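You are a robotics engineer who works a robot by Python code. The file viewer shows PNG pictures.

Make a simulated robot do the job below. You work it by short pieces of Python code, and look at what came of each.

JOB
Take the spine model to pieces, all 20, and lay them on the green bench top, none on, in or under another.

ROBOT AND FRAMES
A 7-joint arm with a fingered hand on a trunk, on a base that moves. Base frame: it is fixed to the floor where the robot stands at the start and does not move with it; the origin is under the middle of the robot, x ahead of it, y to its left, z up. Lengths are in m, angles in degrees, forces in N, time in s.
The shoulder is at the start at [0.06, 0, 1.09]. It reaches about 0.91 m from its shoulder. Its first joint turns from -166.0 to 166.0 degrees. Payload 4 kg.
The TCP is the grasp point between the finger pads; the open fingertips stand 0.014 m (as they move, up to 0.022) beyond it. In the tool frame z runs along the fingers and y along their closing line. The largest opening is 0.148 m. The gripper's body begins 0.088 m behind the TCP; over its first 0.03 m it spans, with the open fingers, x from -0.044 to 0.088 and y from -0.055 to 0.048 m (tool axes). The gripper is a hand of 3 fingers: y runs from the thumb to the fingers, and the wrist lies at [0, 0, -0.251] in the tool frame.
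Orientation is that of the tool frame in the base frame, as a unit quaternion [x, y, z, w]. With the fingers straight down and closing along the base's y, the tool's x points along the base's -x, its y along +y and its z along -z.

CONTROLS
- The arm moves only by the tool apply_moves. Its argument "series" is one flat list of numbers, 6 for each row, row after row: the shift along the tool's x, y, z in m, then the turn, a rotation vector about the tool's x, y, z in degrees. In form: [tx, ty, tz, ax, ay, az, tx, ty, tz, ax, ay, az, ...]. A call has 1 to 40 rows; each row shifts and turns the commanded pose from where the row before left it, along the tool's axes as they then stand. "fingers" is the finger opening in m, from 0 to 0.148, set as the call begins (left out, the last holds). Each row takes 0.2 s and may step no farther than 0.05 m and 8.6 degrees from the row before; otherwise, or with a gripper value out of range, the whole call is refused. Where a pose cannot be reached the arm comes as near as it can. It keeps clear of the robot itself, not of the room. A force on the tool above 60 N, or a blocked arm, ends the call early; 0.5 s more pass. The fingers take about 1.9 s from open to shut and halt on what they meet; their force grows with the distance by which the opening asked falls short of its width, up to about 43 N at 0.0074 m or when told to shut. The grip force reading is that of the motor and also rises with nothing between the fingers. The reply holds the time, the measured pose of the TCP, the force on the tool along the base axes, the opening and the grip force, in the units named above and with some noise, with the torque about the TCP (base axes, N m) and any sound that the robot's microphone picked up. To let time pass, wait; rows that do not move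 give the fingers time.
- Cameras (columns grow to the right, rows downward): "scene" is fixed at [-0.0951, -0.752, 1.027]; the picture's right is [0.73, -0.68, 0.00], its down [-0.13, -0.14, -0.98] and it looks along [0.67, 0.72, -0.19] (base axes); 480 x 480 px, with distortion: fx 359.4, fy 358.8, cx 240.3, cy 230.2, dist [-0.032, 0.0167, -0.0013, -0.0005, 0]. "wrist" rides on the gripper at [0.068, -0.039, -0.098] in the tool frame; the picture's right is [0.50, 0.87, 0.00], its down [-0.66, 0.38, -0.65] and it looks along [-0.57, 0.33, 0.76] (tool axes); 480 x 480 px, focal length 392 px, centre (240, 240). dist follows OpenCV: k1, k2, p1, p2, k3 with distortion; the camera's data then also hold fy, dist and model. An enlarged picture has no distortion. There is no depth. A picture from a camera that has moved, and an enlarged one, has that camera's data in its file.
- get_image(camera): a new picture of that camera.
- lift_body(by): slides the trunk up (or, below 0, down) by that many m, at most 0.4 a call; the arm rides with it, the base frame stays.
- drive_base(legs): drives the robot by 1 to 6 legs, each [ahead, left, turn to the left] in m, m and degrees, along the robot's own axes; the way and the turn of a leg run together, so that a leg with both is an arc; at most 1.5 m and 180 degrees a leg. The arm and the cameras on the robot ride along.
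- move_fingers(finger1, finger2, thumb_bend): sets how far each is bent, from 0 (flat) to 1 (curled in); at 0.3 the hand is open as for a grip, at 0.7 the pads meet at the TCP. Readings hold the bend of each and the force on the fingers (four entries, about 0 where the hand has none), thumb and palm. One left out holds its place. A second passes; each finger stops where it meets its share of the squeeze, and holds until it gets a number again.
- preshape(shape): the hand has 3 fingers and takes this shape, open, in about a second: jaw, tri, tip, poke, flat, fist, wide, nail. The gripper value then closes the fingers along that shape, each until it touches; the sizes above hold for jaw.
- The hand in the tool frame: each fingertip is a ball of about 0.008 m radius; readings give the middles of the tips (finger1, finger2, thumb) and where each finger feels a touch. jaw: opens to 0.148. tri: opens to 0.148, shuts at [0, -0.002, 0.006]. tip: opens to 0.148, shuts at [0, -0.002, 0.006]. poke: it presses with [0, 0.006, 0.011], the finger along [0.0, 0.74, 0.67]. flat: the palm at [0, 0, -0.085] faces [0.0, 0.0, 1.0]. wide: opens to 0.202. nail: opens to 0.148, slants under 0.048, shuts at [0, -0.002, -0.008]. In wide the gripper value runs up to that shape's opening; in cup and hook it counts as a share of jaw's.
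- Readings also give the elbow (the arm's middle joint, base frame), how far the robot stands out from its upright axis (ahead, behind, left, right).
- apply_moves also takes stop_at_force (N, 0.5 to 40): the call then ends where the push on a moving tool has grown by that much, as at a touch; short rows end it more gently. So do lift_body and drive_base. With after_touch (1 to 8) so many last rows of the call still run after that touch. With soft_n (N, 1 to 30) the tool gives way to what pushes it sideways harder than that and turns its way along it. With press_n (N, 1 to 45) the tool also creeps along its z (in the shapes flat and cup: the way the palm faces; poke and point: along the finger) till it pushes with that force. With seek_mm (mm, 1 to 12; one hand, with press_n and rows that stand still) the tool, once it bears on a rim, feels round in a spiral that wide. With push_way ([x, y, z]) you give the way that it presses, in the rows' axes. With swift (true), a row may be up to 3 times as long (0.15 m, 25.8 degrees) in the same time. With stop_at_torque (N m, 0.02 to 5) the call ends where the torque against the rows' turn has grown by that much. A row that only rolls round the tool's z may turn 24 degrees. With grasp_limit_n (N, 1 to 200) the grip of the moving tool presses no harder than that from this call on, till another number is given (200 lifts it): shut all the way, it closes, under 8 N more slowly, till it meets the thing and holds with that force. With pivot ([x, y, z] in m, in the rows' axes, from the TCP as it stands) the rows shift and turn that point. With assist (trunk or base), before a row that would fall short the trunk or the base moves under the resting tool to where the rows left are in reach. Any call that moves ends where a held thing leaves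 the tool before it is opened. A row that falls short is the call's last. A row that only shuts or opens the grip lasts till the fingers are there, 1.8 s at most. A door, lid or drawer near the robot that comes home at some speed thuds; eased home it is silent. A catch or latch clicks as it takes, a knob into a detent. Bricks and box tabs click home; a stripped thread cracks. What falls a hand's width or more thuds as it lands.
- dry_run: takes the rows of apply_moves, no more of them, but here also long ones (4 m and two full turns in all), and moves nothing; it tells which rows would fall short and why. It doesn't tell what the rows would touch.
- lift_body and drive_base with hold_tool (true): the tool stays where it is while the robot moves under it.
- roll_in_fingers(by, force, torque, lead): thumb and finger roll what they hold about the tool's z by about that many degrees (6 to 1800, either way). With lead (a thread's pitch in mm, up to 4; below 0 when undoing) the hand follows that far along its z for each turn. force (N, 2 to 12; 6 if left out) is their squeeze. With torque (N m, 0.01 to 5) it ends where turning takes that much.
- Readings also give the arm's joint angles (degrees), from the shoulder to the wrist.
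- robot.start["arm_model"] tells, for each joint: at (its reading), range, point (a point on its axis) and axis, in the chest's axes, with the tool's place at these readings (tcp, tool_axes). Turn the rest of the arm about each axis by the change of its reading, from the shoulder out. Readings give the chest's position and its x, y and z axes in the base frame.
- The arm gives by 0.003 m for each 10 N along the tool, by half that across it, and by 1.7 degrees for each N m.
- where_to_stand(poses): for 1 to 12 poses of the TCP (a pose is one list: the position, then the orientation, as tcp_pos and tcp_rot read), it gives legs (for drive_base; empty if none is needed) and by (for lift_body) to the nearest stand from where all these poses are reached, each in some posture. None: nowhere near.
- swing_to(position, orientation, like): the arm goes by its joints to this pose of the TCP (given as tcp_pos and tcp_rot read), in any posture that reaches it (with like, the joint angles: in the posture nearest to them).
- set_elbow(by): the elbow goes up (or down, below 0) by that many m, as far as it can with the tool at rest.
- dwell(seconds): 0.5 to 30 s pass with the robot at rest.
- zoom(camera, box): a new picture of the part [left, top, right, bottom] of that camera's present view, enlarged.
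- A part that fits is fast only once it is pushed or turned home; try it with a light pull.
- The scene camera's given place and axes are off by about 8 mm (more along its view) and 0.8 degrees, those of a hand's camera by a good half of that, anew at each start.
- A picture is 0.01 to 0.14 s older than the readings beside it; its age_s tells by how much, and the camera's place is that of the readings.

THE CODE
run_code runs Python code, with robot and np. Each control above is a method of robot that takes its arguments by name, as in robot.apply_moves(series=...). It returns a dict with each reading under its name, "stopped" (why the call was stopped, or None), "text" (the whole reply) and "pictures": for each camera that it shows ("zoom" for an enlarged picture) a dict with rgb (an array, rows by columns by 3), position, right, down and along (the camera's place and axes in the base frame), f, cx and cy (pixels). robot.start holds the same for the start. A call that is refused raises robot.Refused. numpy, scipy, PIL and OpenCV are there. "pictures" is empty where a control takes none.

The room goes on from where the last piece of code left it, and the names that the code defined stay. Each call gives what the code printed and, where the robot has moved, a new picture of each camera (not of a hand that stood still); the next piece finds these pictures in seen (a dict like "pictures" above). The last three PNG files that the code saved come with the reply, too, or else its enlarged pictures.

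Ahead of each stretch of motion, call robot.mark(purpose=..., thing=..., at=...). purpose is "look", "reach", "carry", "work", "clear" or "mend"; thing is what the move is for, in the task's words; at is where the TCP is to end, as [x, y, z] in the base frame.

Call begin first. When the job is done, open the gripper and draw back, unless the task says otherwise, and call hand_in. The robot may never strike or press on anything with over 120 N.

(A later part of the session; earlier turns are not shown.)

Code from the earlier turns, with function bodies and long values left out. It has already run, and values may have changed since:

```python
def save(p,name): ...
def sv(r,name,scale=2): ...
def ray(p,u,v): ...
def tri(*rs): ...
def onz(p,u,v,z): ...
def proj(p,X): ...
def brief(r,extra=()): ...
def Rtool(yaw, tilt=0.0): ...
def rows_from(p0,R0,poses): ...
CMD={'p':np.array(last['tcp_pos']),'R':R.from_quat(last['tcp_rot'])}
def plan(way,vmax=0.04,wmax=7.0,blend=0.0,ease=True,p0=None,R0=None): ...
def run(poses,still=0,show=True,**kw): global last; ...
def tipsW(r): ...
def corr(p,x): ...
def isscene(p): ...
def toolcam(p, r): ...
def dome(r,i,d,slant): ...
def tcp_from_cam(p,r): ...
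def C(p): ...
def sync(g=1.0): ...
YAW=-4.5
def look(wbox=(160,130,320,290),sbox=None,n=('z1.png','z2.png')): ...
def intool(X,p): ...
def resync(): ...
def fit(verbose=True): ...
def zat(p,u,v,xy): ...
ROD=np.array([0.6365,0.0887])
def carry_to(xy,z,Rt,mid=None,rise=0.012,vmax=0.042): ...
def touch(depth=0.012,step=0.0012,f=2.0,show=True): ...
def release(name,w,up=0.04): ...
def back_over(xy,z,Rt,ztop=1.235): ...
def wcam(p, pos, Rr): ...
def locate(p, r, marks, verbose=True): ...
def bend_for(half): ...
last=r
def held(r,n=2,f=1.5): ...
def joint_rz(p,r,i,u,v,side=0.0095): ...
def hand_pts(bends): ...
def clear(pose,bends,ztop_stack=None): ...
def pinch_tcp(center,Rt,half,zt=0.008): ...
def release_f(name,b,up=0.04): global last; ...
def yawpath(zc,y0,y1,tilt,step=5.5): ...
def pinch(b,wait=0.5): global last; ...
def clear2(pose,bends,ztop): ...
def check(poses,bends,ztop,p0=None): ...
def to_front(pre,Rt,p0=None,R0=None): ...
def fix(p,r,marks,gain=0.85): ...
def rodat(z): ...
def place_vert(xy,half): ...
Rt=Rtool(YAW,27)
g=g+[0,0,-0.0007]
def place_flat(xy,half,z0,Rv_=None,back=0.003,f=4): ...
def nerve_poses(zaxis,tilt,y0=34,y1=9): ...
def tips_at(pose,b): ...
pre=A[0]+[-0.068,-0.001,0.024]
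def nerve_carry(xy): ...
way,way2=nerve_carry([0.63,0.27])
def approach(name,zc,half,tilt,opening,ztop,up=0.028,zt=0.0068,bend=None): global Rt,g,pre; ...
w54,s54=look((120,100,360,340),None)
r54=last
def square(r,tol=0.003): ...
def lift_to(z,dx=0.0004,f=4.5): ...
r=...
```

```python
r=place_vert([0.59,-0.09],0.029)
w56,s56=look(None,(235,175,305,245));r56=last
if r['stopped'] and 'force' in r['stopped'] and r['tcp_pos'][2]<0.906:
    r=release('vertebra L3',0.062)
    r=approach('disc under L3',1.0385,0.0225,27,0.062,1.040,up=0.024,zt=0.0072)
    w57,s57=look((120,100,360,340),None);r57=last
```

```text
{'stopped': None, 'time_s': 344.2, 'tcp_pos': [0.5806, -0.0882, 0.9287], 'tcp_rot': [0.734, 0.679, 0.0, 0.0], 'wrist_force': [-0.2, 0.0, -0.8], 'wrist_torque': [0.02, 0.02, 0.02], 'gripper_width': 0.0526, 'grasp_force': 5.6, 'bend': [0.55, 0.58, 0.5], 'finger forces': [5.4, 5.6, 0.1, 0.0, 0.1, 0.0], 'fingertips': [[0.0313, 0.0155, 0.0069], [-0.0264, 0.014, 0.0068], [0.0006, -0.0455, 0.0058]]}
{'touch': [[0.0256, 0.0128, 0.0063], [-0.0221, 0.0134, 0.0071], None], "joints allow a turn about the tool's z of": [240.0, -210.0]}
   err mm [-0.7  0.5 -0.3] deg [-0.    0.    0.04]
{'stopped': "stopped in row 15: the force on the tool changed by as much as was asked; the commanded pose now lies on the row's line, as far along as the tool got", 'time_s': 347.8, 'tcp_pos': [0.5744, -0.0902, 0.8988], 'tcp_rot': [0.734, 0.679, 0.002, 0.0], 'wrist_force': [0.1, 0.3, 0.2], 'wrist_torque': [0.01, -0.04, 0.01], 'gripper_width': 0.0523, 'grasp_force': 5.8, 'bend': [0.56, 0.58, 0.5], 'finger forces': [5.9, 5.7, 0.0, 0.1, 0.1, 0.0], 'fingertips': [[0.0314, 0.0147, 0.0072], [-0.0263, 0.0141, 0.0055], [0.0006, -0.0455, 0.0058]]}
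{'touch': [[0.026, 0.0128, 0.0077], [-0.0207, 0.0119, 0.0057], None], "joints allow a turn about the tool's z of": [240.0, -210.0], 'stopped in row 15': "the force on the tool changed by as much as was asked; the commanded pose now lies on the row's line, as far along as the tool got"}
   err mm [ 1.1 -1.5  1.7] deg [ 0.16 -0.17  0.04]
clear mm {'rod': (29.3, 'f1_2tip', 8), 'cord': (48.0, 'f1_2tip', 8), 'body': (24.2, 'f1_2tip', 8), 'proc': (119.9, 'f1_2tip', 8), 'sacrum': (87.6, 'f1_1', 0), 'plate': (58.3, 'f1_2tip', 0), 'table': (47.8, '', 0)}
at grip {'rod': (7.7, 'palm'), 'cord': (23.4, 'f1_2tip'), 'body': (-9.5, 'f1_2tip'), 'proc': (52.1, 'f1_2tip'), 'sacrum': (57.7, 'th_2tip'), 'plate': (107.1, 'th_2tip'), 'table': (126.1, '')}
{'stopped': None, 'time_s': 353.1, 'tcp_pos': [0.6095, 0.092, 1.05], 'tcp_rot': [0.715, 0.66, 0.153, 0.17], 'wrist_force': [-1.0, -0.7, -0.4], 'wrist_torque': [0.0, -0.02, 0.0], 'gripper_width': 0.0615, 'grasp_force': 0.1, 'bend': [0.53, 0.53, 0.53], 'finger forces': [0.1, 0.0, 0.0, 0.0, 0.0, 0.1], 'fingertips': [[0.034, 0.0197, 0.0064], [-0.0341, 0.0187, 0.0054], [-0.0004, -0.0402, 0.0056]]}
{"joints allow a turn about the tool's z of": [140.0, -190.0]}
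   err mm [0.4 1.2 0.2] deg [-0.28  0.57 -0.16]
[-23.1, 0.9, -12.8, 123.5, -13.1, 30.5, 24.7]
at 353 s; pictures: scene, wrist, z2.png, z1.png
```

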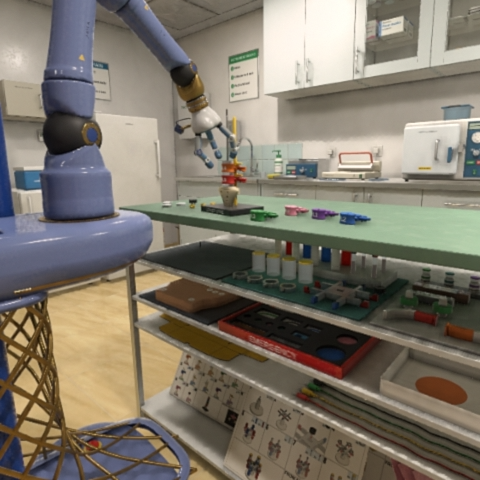

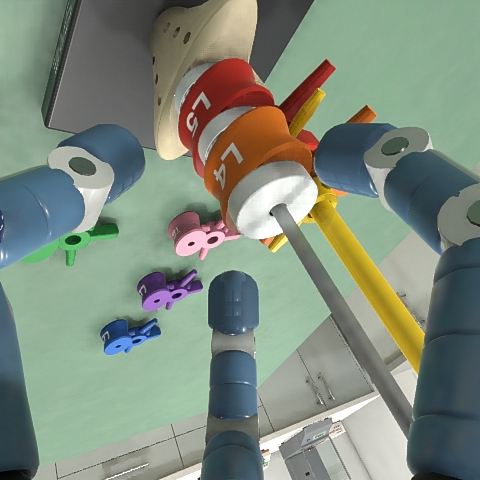

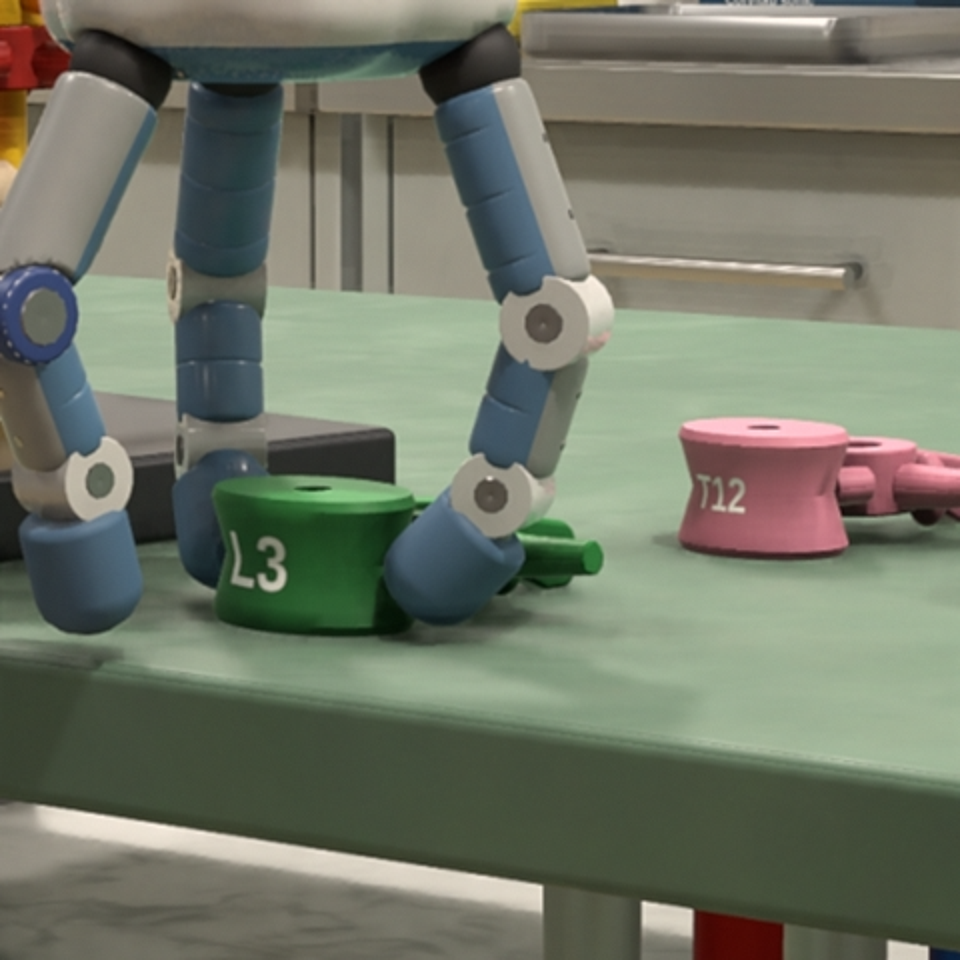

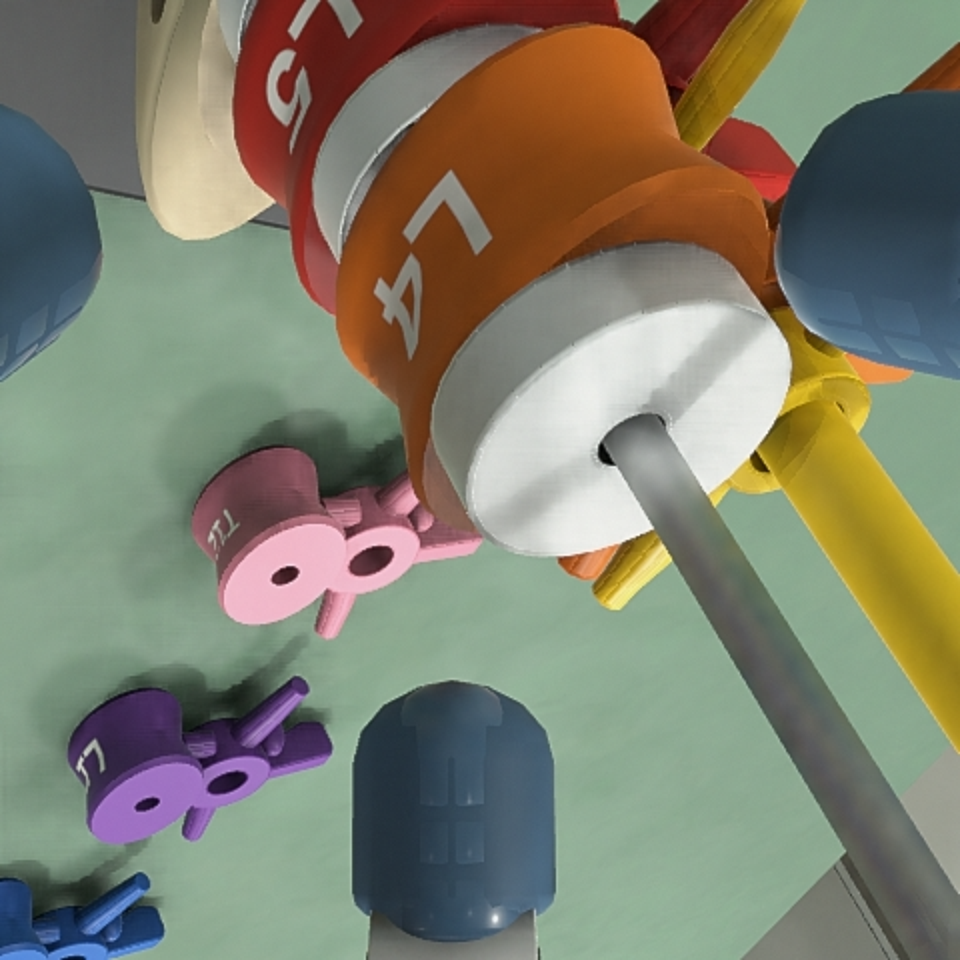

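```python
fix(w57,r57,[(rodat(1.0395),632,438)],0.7)
g=g+[0,0,-0.0004]
r=run(plan([(g,Rt)],vmax=0.004,ease=False),still=1,stop_at_force=2.5)
if not r['stopped']:
    r=pinch(0.63);print([np.round(t,4) for t in tipsW(r)]);square(r)
w58,s58=look((120,100,360,340),(205,135,255,185));r58=last
```

```text
tcp [0.6089 0.0917 1.0501] shift [ 0.3929 -0.0633  0.538 ] res [0.2 0.1]
e [0.5087 1.067  0.2302]
{'stopped': None, 'time_s': 354.4, 'tcp_pos': [0.6221, 0.09, 1.0389], 'tcp_rot': [0.715, 0.66, 0.153, 0.17], 'wrist_force': [0.8, -0.7, 0.5], 'wrist_torque': [0.01, -0.01, 0.0], 'gripper_width': 0.0615, 'grasp_force': 0.1, 'bend': [0.53, 0.53, 0.53], 'finger forces': [0.0, 0.0, 0.0, 0.0, 0.0, 0.0], 'fingertips': [[0.034, 0.0197, 0.0064], [-0.0341, 0.0187, 0.0054], [-0.0004, -0.0402, 0.0056]]}
{"joints allow a turn about the tool's z of": [150.0, -200.0]}
   err mm [0.4 0.1 0.3] deg [-0.28  0.57 -0.16]
{'stopped': None, 'time_s': 355.7, 'tcp_pos': [0.6219, 0.0886, 1.0403], 'tcp_rot': [0.716, 0.659, 0.156, 0.17], 'wrist_force': [1.3, -1.0, 3.3], 'wrist_torque': [0.0, -0.06, 0.01], 'gripper_width': 0.043, 'grasp_force': 5.6, 'bend': [0.59, 0.6, 0.53], 'finger forces': [5.0, 5.8, 0.0, 0.0, 0.0, 0.0], 'fingertips': [[0.0238, 0.0131, 0.008], [-0.0235, 0.0125, 0.0085], [-0.0004, -0.0402, 0.0056]]}
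{'mean force': [0.41, -0.14, 0.98], 'touch': [[0.0211, 0.012, 0.0118], [-0.0194, 0.0113, 0.0116], None]}
[array([0.6391, 0.111 , 1.039 ]), array([0.6349, 0.0639, 1.0383]), array([0.5886, 0.091 , 1.0172])]
touch offsets [[-1.1, 3.8], [-1.2, 3.1]]
at 356 s; pictures: scene, wrist, z1.png, z2.png
```

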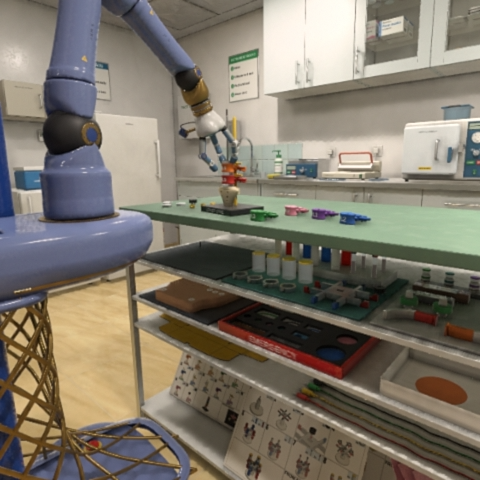

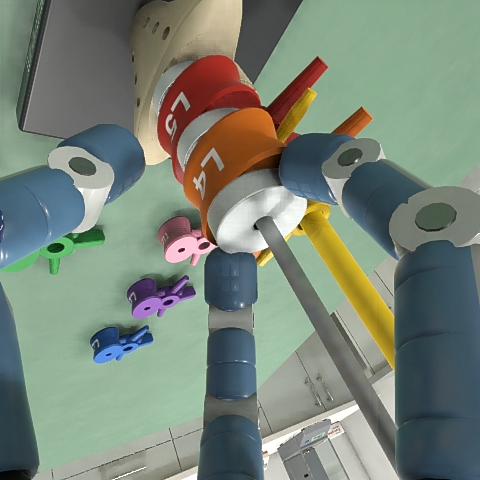

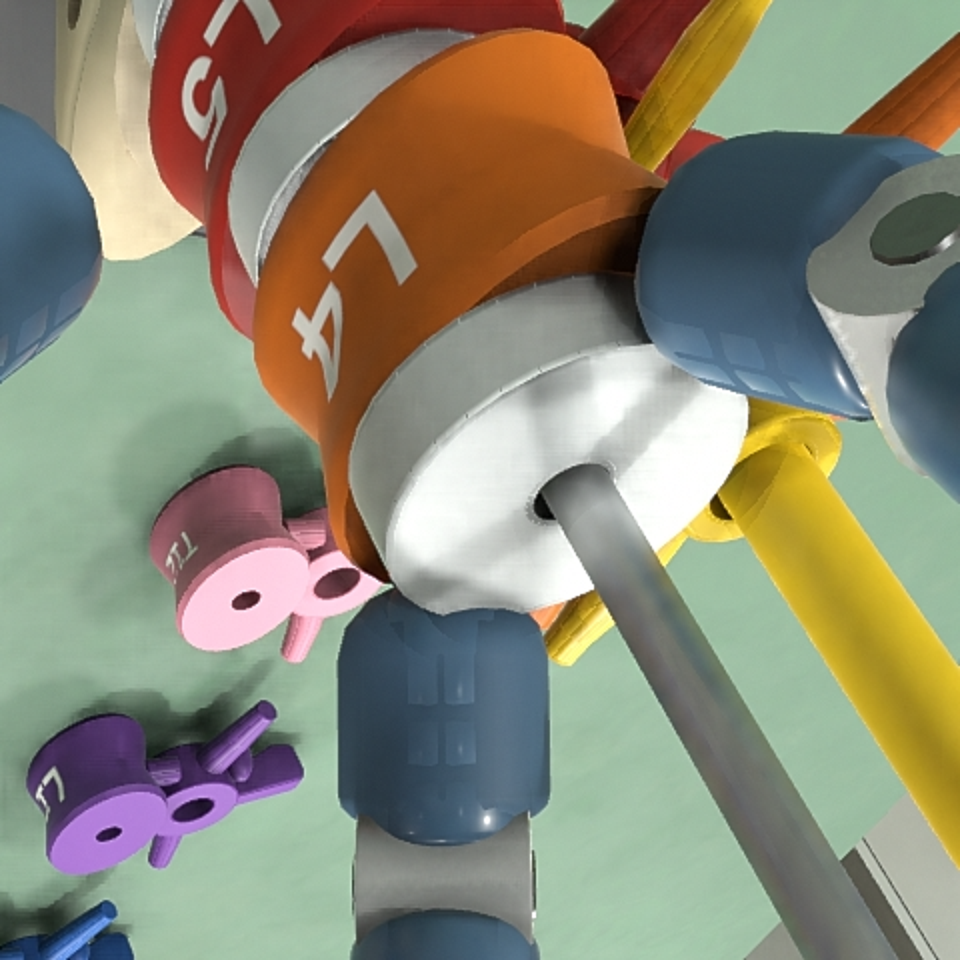

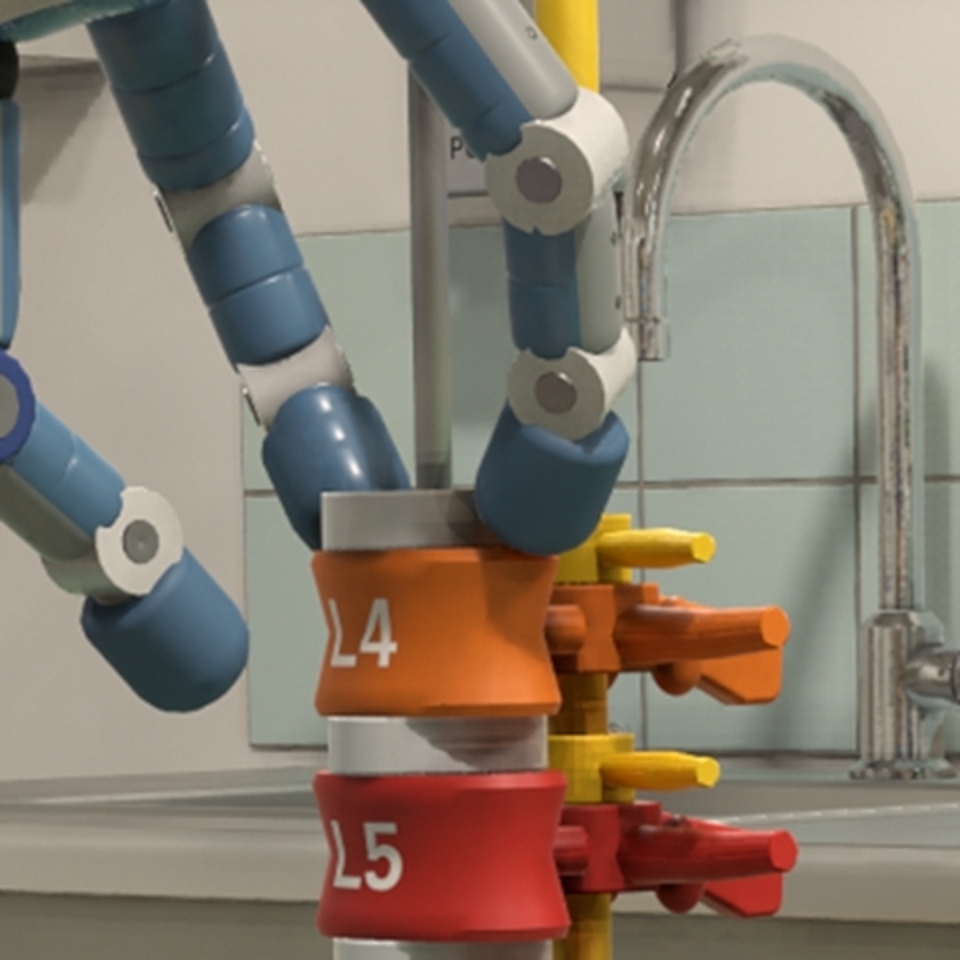

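```python
robot.mark(purpose='carry',thing='disc under L3',at=[0.566,0.437,0.897])
p=CMD['p'].copy();Rn=CMD['R']
r=run([(p+[0.0005,0,h],Rn) for h in (0.0015,0.003,0.006,0.010,0.015)],stop_at_force=5.5)
if not r['stopped'] and square(r,0.0025):
    p=CMD['p'].copy()
    r=run(plan([(np.r_[p[:2],1.208],Rn)],vmax=0.005,ease=False),stop_at_force=3.5);square(r)
w59,s59=look((120,100,360,340),(200,85,250,135));r59=last
```

```text
{'stopped': None, 'time_s': 357.1, 'tcp_pos': [0.6232, 0.0894, 1.0551], 'tcp_rot': [0.716, 0.659, 0.156, 0.17], 'wrist_force': [3.3, -1.0, -1.1], 'wrist_torque': [0.01, -0.02, -0.01], 'gripper_width': 0.0431, 'grasp_force': 5.0, 'bend': [0.58, 0.61, 0.53], 'finger forces': [4.6, 5.1, 0.0, 0.0, 0.0, 0.0], 'fingertips': [[0.0255, 0.0138, 0.0082], [-0.0219, 0.0113, 0.0074], [-0.0004, -0.0402, 0.0056]]}
{'touch': [[0.0192, 0.0132, 0.0083], [-0.0159, 0.0104, 0.0068], None], "joints allow a turn about the tool's z of": [150.0, -190.0]}
   err mm [ 1.  -0.5  1.5] deg [-0.01  0.32 -0.26]
touch offsets [[-0.6, 0.1], [-0.9, -0.6]]
{'stopped': "stopped in row 10: the force on the tool changed by as much as was asked; the commanded pose now lies on the row's line, as far along as the tool got", 'time_s': 359.6, 'tcp_pos': [0.6227, 0.0885, 1.0931], 'tcp_rot': [0.716, 0.659, 0.155, 0.17], 'wrist_force': [0.0, 0.4, 0.9], 'wrist_torque': [0.0, 0.01, 0.01], 'gripper_width': 0.036, 'grasp_force': 0.0, 'bend': [0.64, 0.63, 0.53], 'finger forces': [0.1, 0.0, 0.0, 0.1, 0.0, 0.1], 'fingertips': [[0.0165, 0.0094, 0.0056], [-0.0171, 0.011, 0.0058], [-0.0004, -0.0402, 0.0056]]}
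{"joints allow a turn about the tool's z of": [150.0, -190.0], 'stopped in row 10': "the force on the tool changed by as much as was asked; the commanded pose now lies on the row's line, as far along as the tool got"}
   err mm [   0.5   -1.4 -114.9] deg [-0.09  0.41 -0.28]
at 360 s; pictures: scene, wrist, z1.png, z2.png
```

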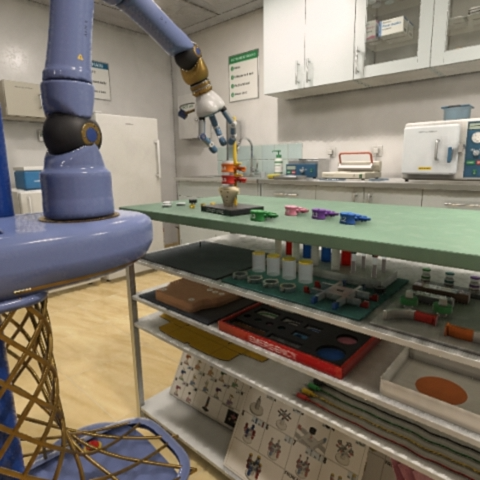

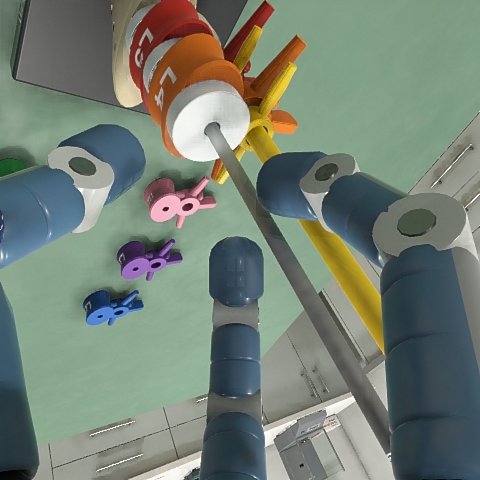

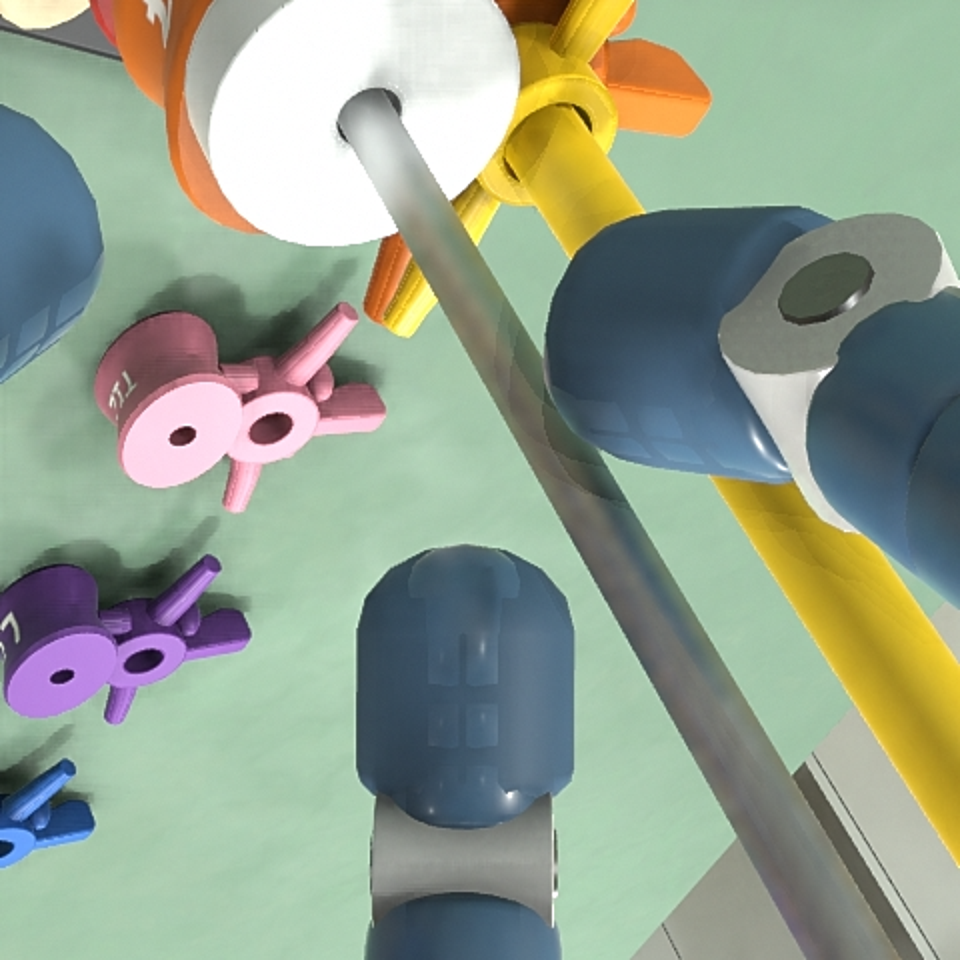

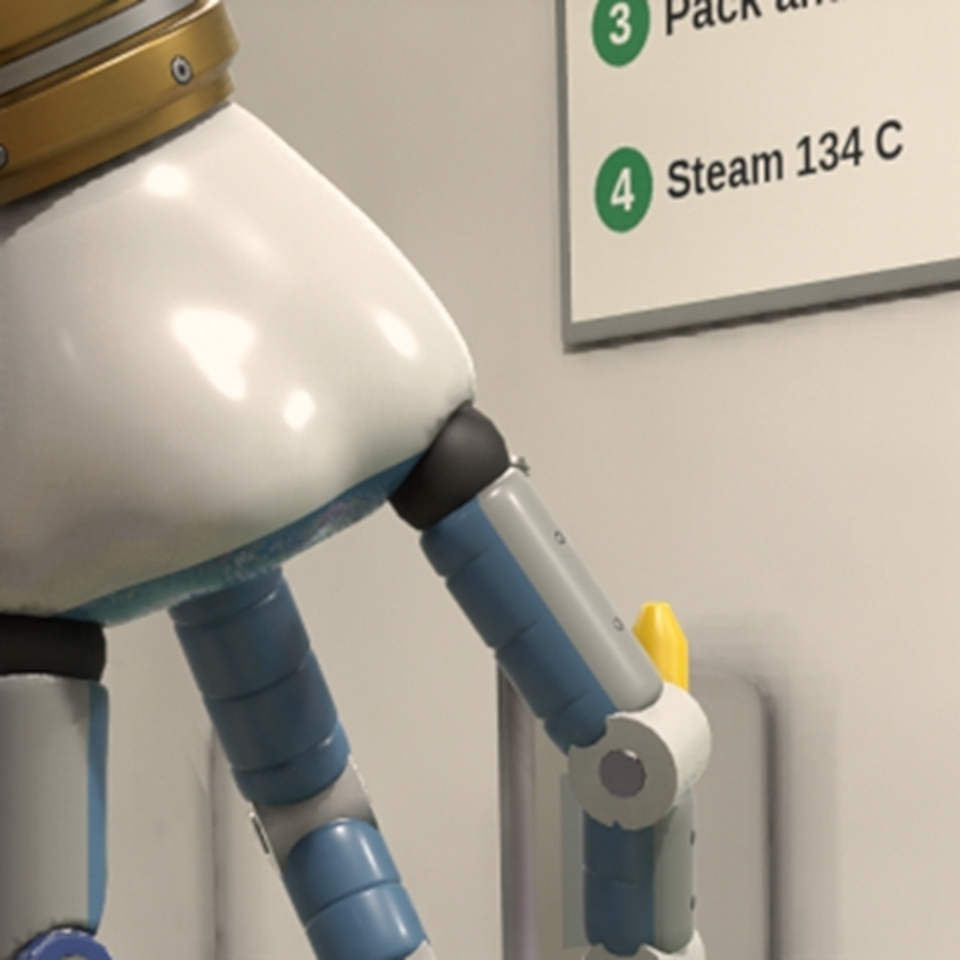

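```python
robot.mark(purpose='mend',thing='disc under L3',at=[float(v) for v in g])
g2=g+[0.0010,0,0.0002]
r=run(plan([(g2+[0,0,0.018],Rt)],vmax=0.015,ease=False),fingers=0.062,grasp_limit_n=26,show=False)
r=run(plan([(g2,Rt)],vmax=0.004,ease=False),still=1,stop_at_force=2.5)
w60,s60=look((120,100,360,340),(205,135,255,185));r60=last
print([np.round(t,4) for t in tipsW(r60)])
```

```text
{'stopped': None, 'time_s': 362.1, 'tcp_pos': [0.6238, 0.0911, 1.0385], 'tcp_rot': [0.711, 0.662, 0.16, 0.174], 'wrist_force': [0.5, 0.5, 0.6], 'wrist_torque': [-0.01, 0.02, -0.03], 'gripper_width': 0.0602, 'grasp_force': 0.0, 'bend': [0.53, 0.53, 0.54], 'finger forces': [0.0, 0.0, 0.0, 0.0, 0.0, 0.0], 'fingertips': [[0.0336, 0.02, 0.0052], [-0.0332, 0.0194, 0.006], [0.0004, -0.0381, 0.0057]]}
{"joints allow a turn about the tool's z of": [150.0, -200.0]}
   err mm [ 1.1  1.2 -0.3] deg [-0.19 -0.34  0.37]
[array([0.6463, 0.1232, 1.043 ]), array([0.6413, 0.0566, 1.0422]), array([0.5927, 0.0937, 1.0159])]
at 362 s; pictures: scene, wrist, z1.png, z2.png
```

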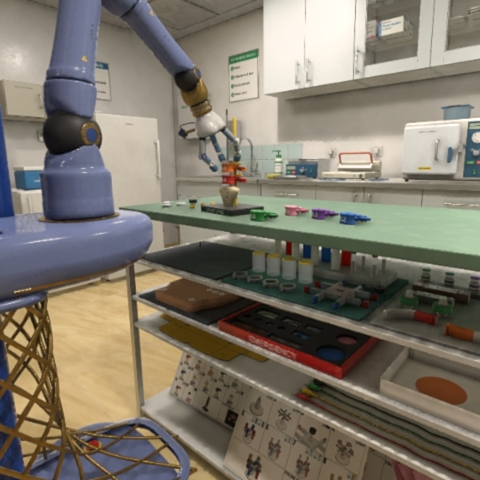

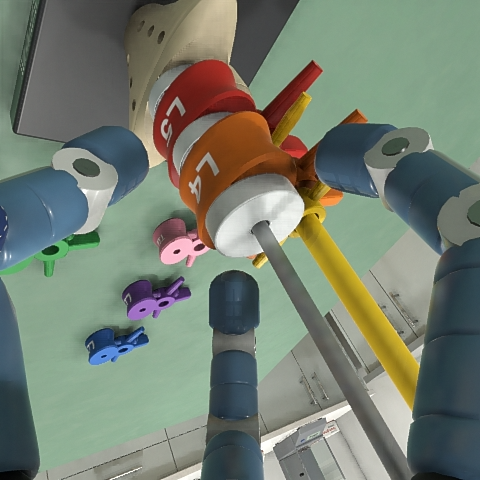

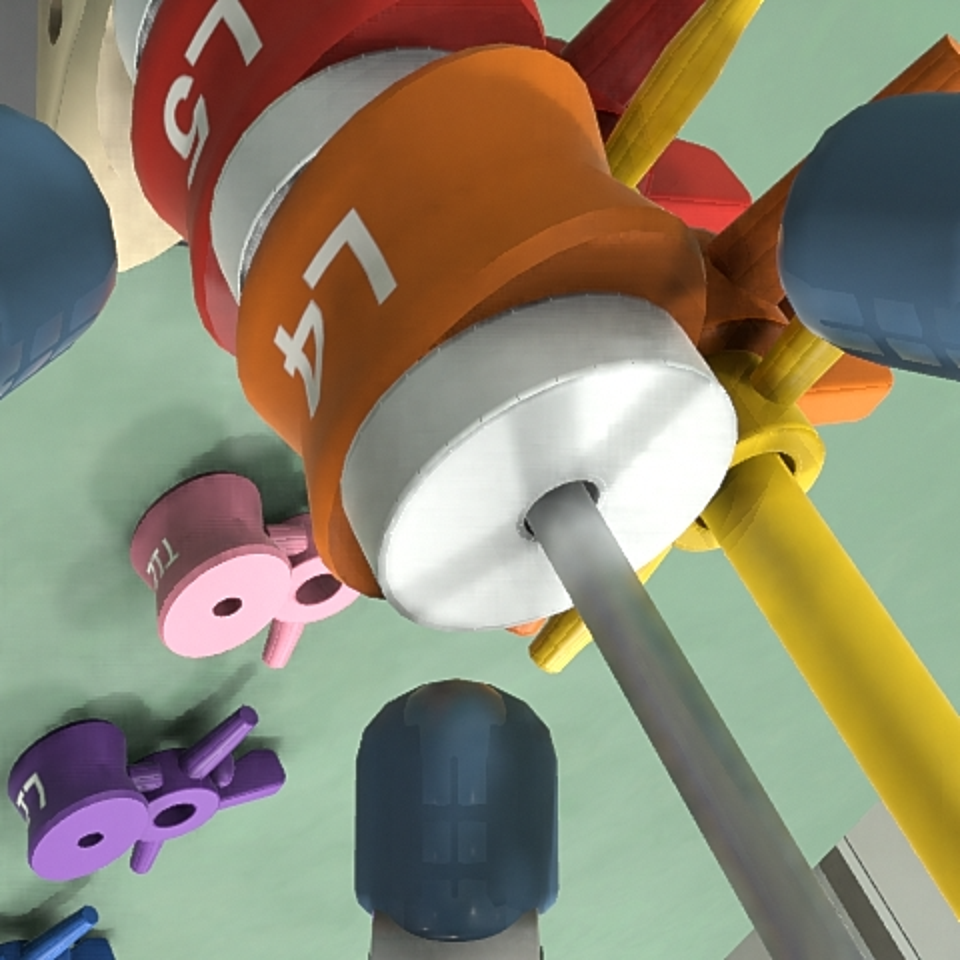

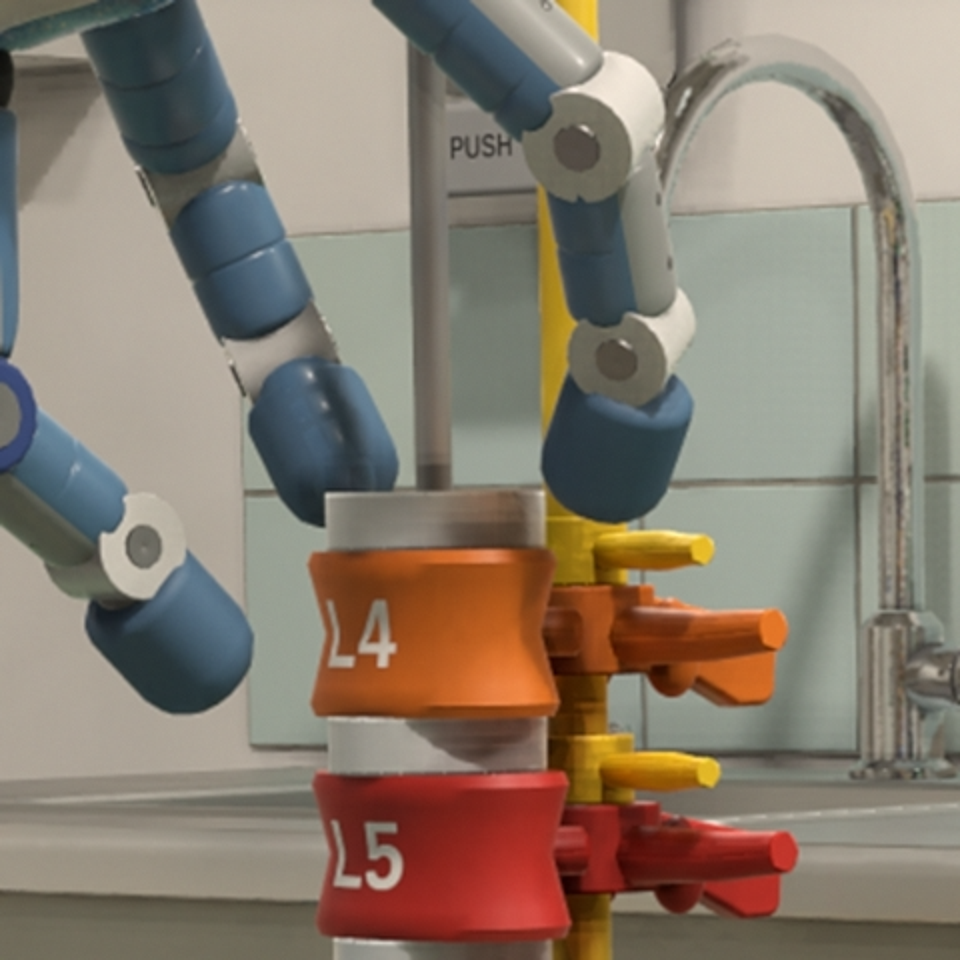

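```python
r=pinch(0.645);square(r)
robot.mark(purpose='carry',thing='disc under L3',at=[0.566,0.437,0.897])
p=CMD['p'].copy();Rn=CMD['R']
r=run([(p+[0,-0.0005,h],Rn) for h in (0.0015,0.003,0.006,0.010)],still=3,stop_at_force=7);square(r)
w61,s61=look((120,100,360,340),(205,135,255,185));r61=last
```

```text
{'stopped': None, 'time_s': 363.0, 'tcp_pos': [0.625, 0.0918, 1.0406], 'tcp_rot': [0.712, 0.661, 0.161, 0.176], 'wrist_force': [2.5, -0.4, 5.0], 'wrist_torque': [-0.02, -0.09, 0.02], 'gripper_width': 0.0399, 'grasp_force': 7.3, 'bend': [0.6, 0.6, 0.54], 'finger forces': [6.4, 7.6, 0.1, 0.1, 0.1, 0.1], 'fingertips': [[0.023, 0.0106, 0.0077], [-0.023, 0.0119, 0.0087], [0.0004, -0.0381, 0.0057]]}
{'mean force': [0.73, -0.47, 1.51], 'touch': [[0.017, 0.0112, 0.0097], [-0.0187, 0.0112, 0.0105], None]}
touch offsets [[0.6, 2.0], [-0.7, 1.8]]
{'stopped': None, 'time_s': 364.7, 'tcp_pos': [0.6229, 0.0915, 1.0507], 'tcp_rot': [0.712, 0.66, 0.163, 0.176], 'wrist_force': [1.5, 0.1, 5.0], 'wrist_torque': [0.02, -0.1, 0.0], 'gripper_width': 0.035, 'grasp_force': 3.1, 'bend': [0.64, 0.63, 0.54], 'finger forces': [3.9, 2.3, 0.0, 0.0, 0.0, 0.1], 'fingertips': [[0.0151, 0.0091, 0.0075], [-0.0183, 0.0088, 0.0076], [0.0004, -0.0381, 0.0057]]}
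{'mean force': [1.29, -0.37, 4.45], 'touch': [[0.0158, 0.0053, 0.0166], [-0.0179, 0.007, 0.0169], None], "joints allow a turn about the tool's z of": [150.0, -190.0]}
   err mm [0.2 2.1 1.9] deg [-0.07 -0.76  0.16]
touch offsets [[-3.8, 9.1], [-1.8, 9.3]]
at 365 s; pictures: scene, wrist, z1.png, z2.png
```

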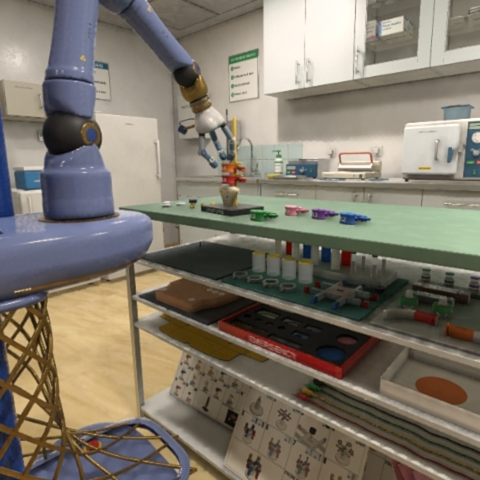

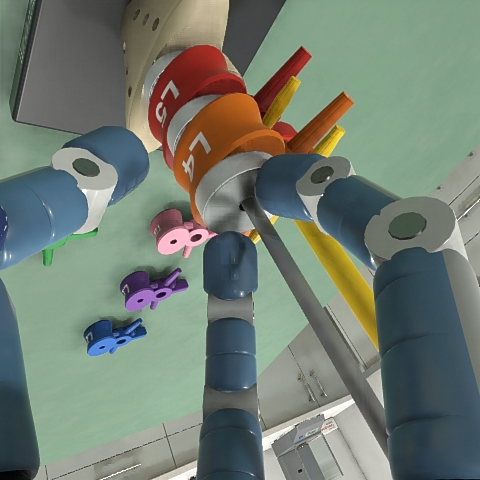

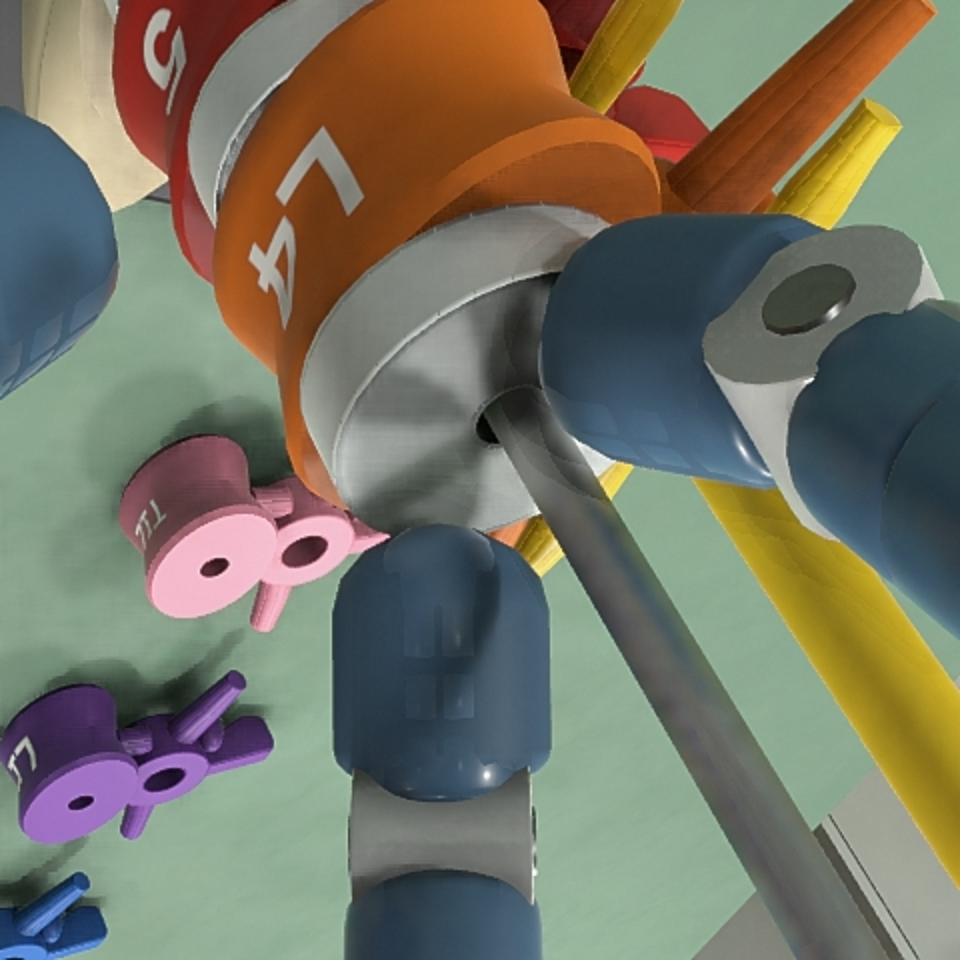

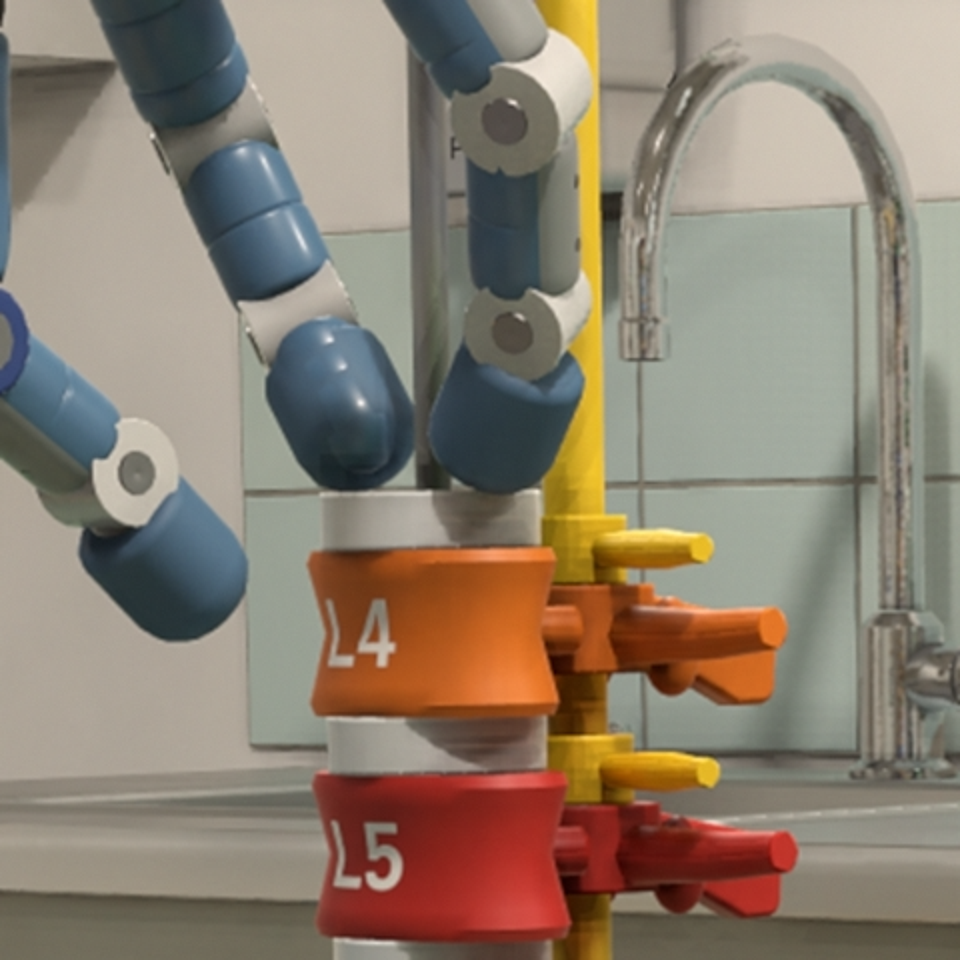

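```python
def disc_clear(poses,bends,zt):
    P,N=hand_pts(bends);m=9
    for pose in poses:
        X=pose[0]+pose[1].apply(P[:,:3]);h=np.linalg.norm(X[:,:2]-ROD,axis=1)-0.017
        m=min(m,(np.where(X[:,2]>zt,np.hypot(np.maximum(0,h),X[:,2]-zt),h)-P[:,3]).min())
    return round(m*1000,1)
NP=nerve_poses(1.0295,44.5);A=NP[0];B=(0.565,0.565,0.28)
over=A[0]+[-0.003,-0.001,0.016]
p=CMD['p'].copy();Rn=CMD['R']
way=plan([(p+[0,0,0.006],Rn),(over,A[1])],vmax=0.005,wmax=5,ease=False,blend=0.004)
check(way[1:],B,1.031,way[0]);print('disc',disc_clear(way[1:],B,1.040),disc_clear(NP,B,1.040),disc_clear(NP[-1:],(0.645,0.645,0.28),1.040),len(way))
check(NP,B,1.031,(over,A[1]))
print(robot.dry_run(series=rows_from(CMD['p'],CMD['R'],way+NP+[(NP[-1][0]+[0,0,0.15],NP[-1][1])]))['text'])
```

```text
clear mm {'rod': (6.5, 'palm', 0), 'cord': (11.5, 'f2_2tip', 5), 'body': (10.9, 'f1_2tip', 8), 'proc': (9.7, 'f2_2tip', 8), 'sacrum': (19.7, 'th_2tip', 8), 'plate': (69.1, 'th_2tip', 8), 'table': (88.1, '', 8)}
disc 6.1 3.2 3.6 10
clear mm {'rod': (5.1, 'palm', 3), 'cord': (15.3, 'f2_2tip', 0), 'body': (1.4, 'f1_2tip', 0), 'proc': (-6.3, 'f2_2tip', 0), 'sacrum': (9.3, 'th_2tip', 0), 'plate': (53.1, 'th_2tip', 0), 'table': (72.1, '', 0)}
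every row is in reach
fingertips at the last pose, as now bent (base frame): [[0.663, 0.103, 1.185], [0.669, 0.071, 1.184], [0.632, 0.083, 1.152]]
at 365 s; pictures: scene, wrist
```

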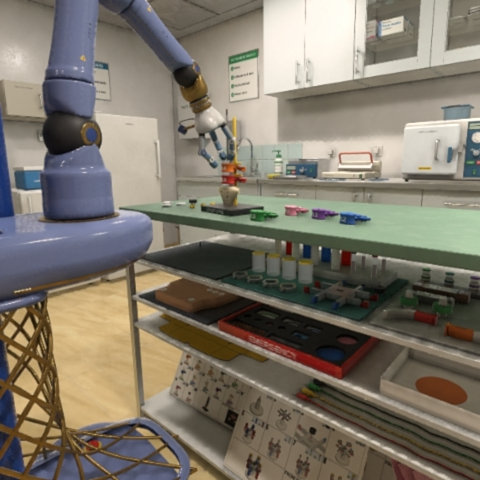

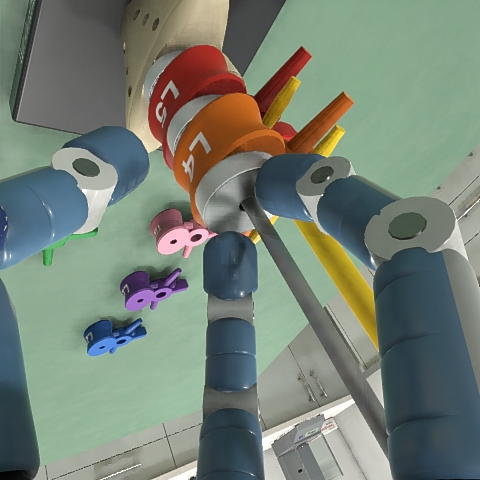

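```python
robot.mark(purpose='reach',thing='fourth nerve',at=[float(v) for v in NP[-1][0]])
NP[0]=(NP[0][0]+[0.0005,0.0015,0],NP[0][1]);A=NP[0]
last=robot.move_fingers(finger1=0.565,finger2=0.565,thumb_bend=0.30);brief(last)
r=run(way,still=1,stop_at_force=3,grasp_limit_n=16);print(r['joint angles'])
w62,s62=look((120,100,360,340),(190,120,260,190));r62=last
```

```text
{'stopped': None, 'time_s': 366.0, 'tcp_pos': [0.6224, 0.0907, 1.0483], 'tcp_rot': [0.712, 0.661, 0.161, 0.175], 'wrist_force': [1.5, -0.3, 0.2], 'wrist_torque': [0.0, 0.0, 0.01], 'gripper_width': 0.082, 'grasp_force': 0.1, 'bend': [0.56, 0.56, 0.34], 'finger forces': [0.0, 0.0, 0.0, 0.0, 0.0, 0.0], 'fingertips': [[0.029, 0.0167, 0.0061], [-0.0295, 0.0167, 0.0055], [0.0, -0.0746, 0.0079]]}
{'mean force': [0.4, -0.07, 1.01]}
{'stopped': None, 'time_s': 368.6, 'tcp_pos': [0.6541, 0.0811, 1.0438], 'tcp_rot': [0.433, 0.817, 0.336, 0.178], 'wrist_force': [0.0, -0.1, 0.5], 'wrist_torque': [0.01, -0.03, 0.0], 'gripper_width': 0.093, 'grasp_force': 0.0, 'bend': [0.56, 0.56, 0.31], 'finger forces': [0.0, 0.0, 0.1, 0.0, 0.1, 0.1], 'fingertips': [[0.029, 0.0167, 0.0061], [-0.0295, 0.0167, 0.0055], [0.0006, -0.0861, 0.0052]]}
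{"joints allow a turn about the tool's z of": [270.0, -70.0]}
   err mm [0.8 1.5 1.7] deg [ 0.12 -0.17  0.16]
[-0.3, 7.8, -11.0, 126.2, 72.8, 32.5, -104.1]
at 369 s; pictures: scene, wrist, z1.png, z2.png
```

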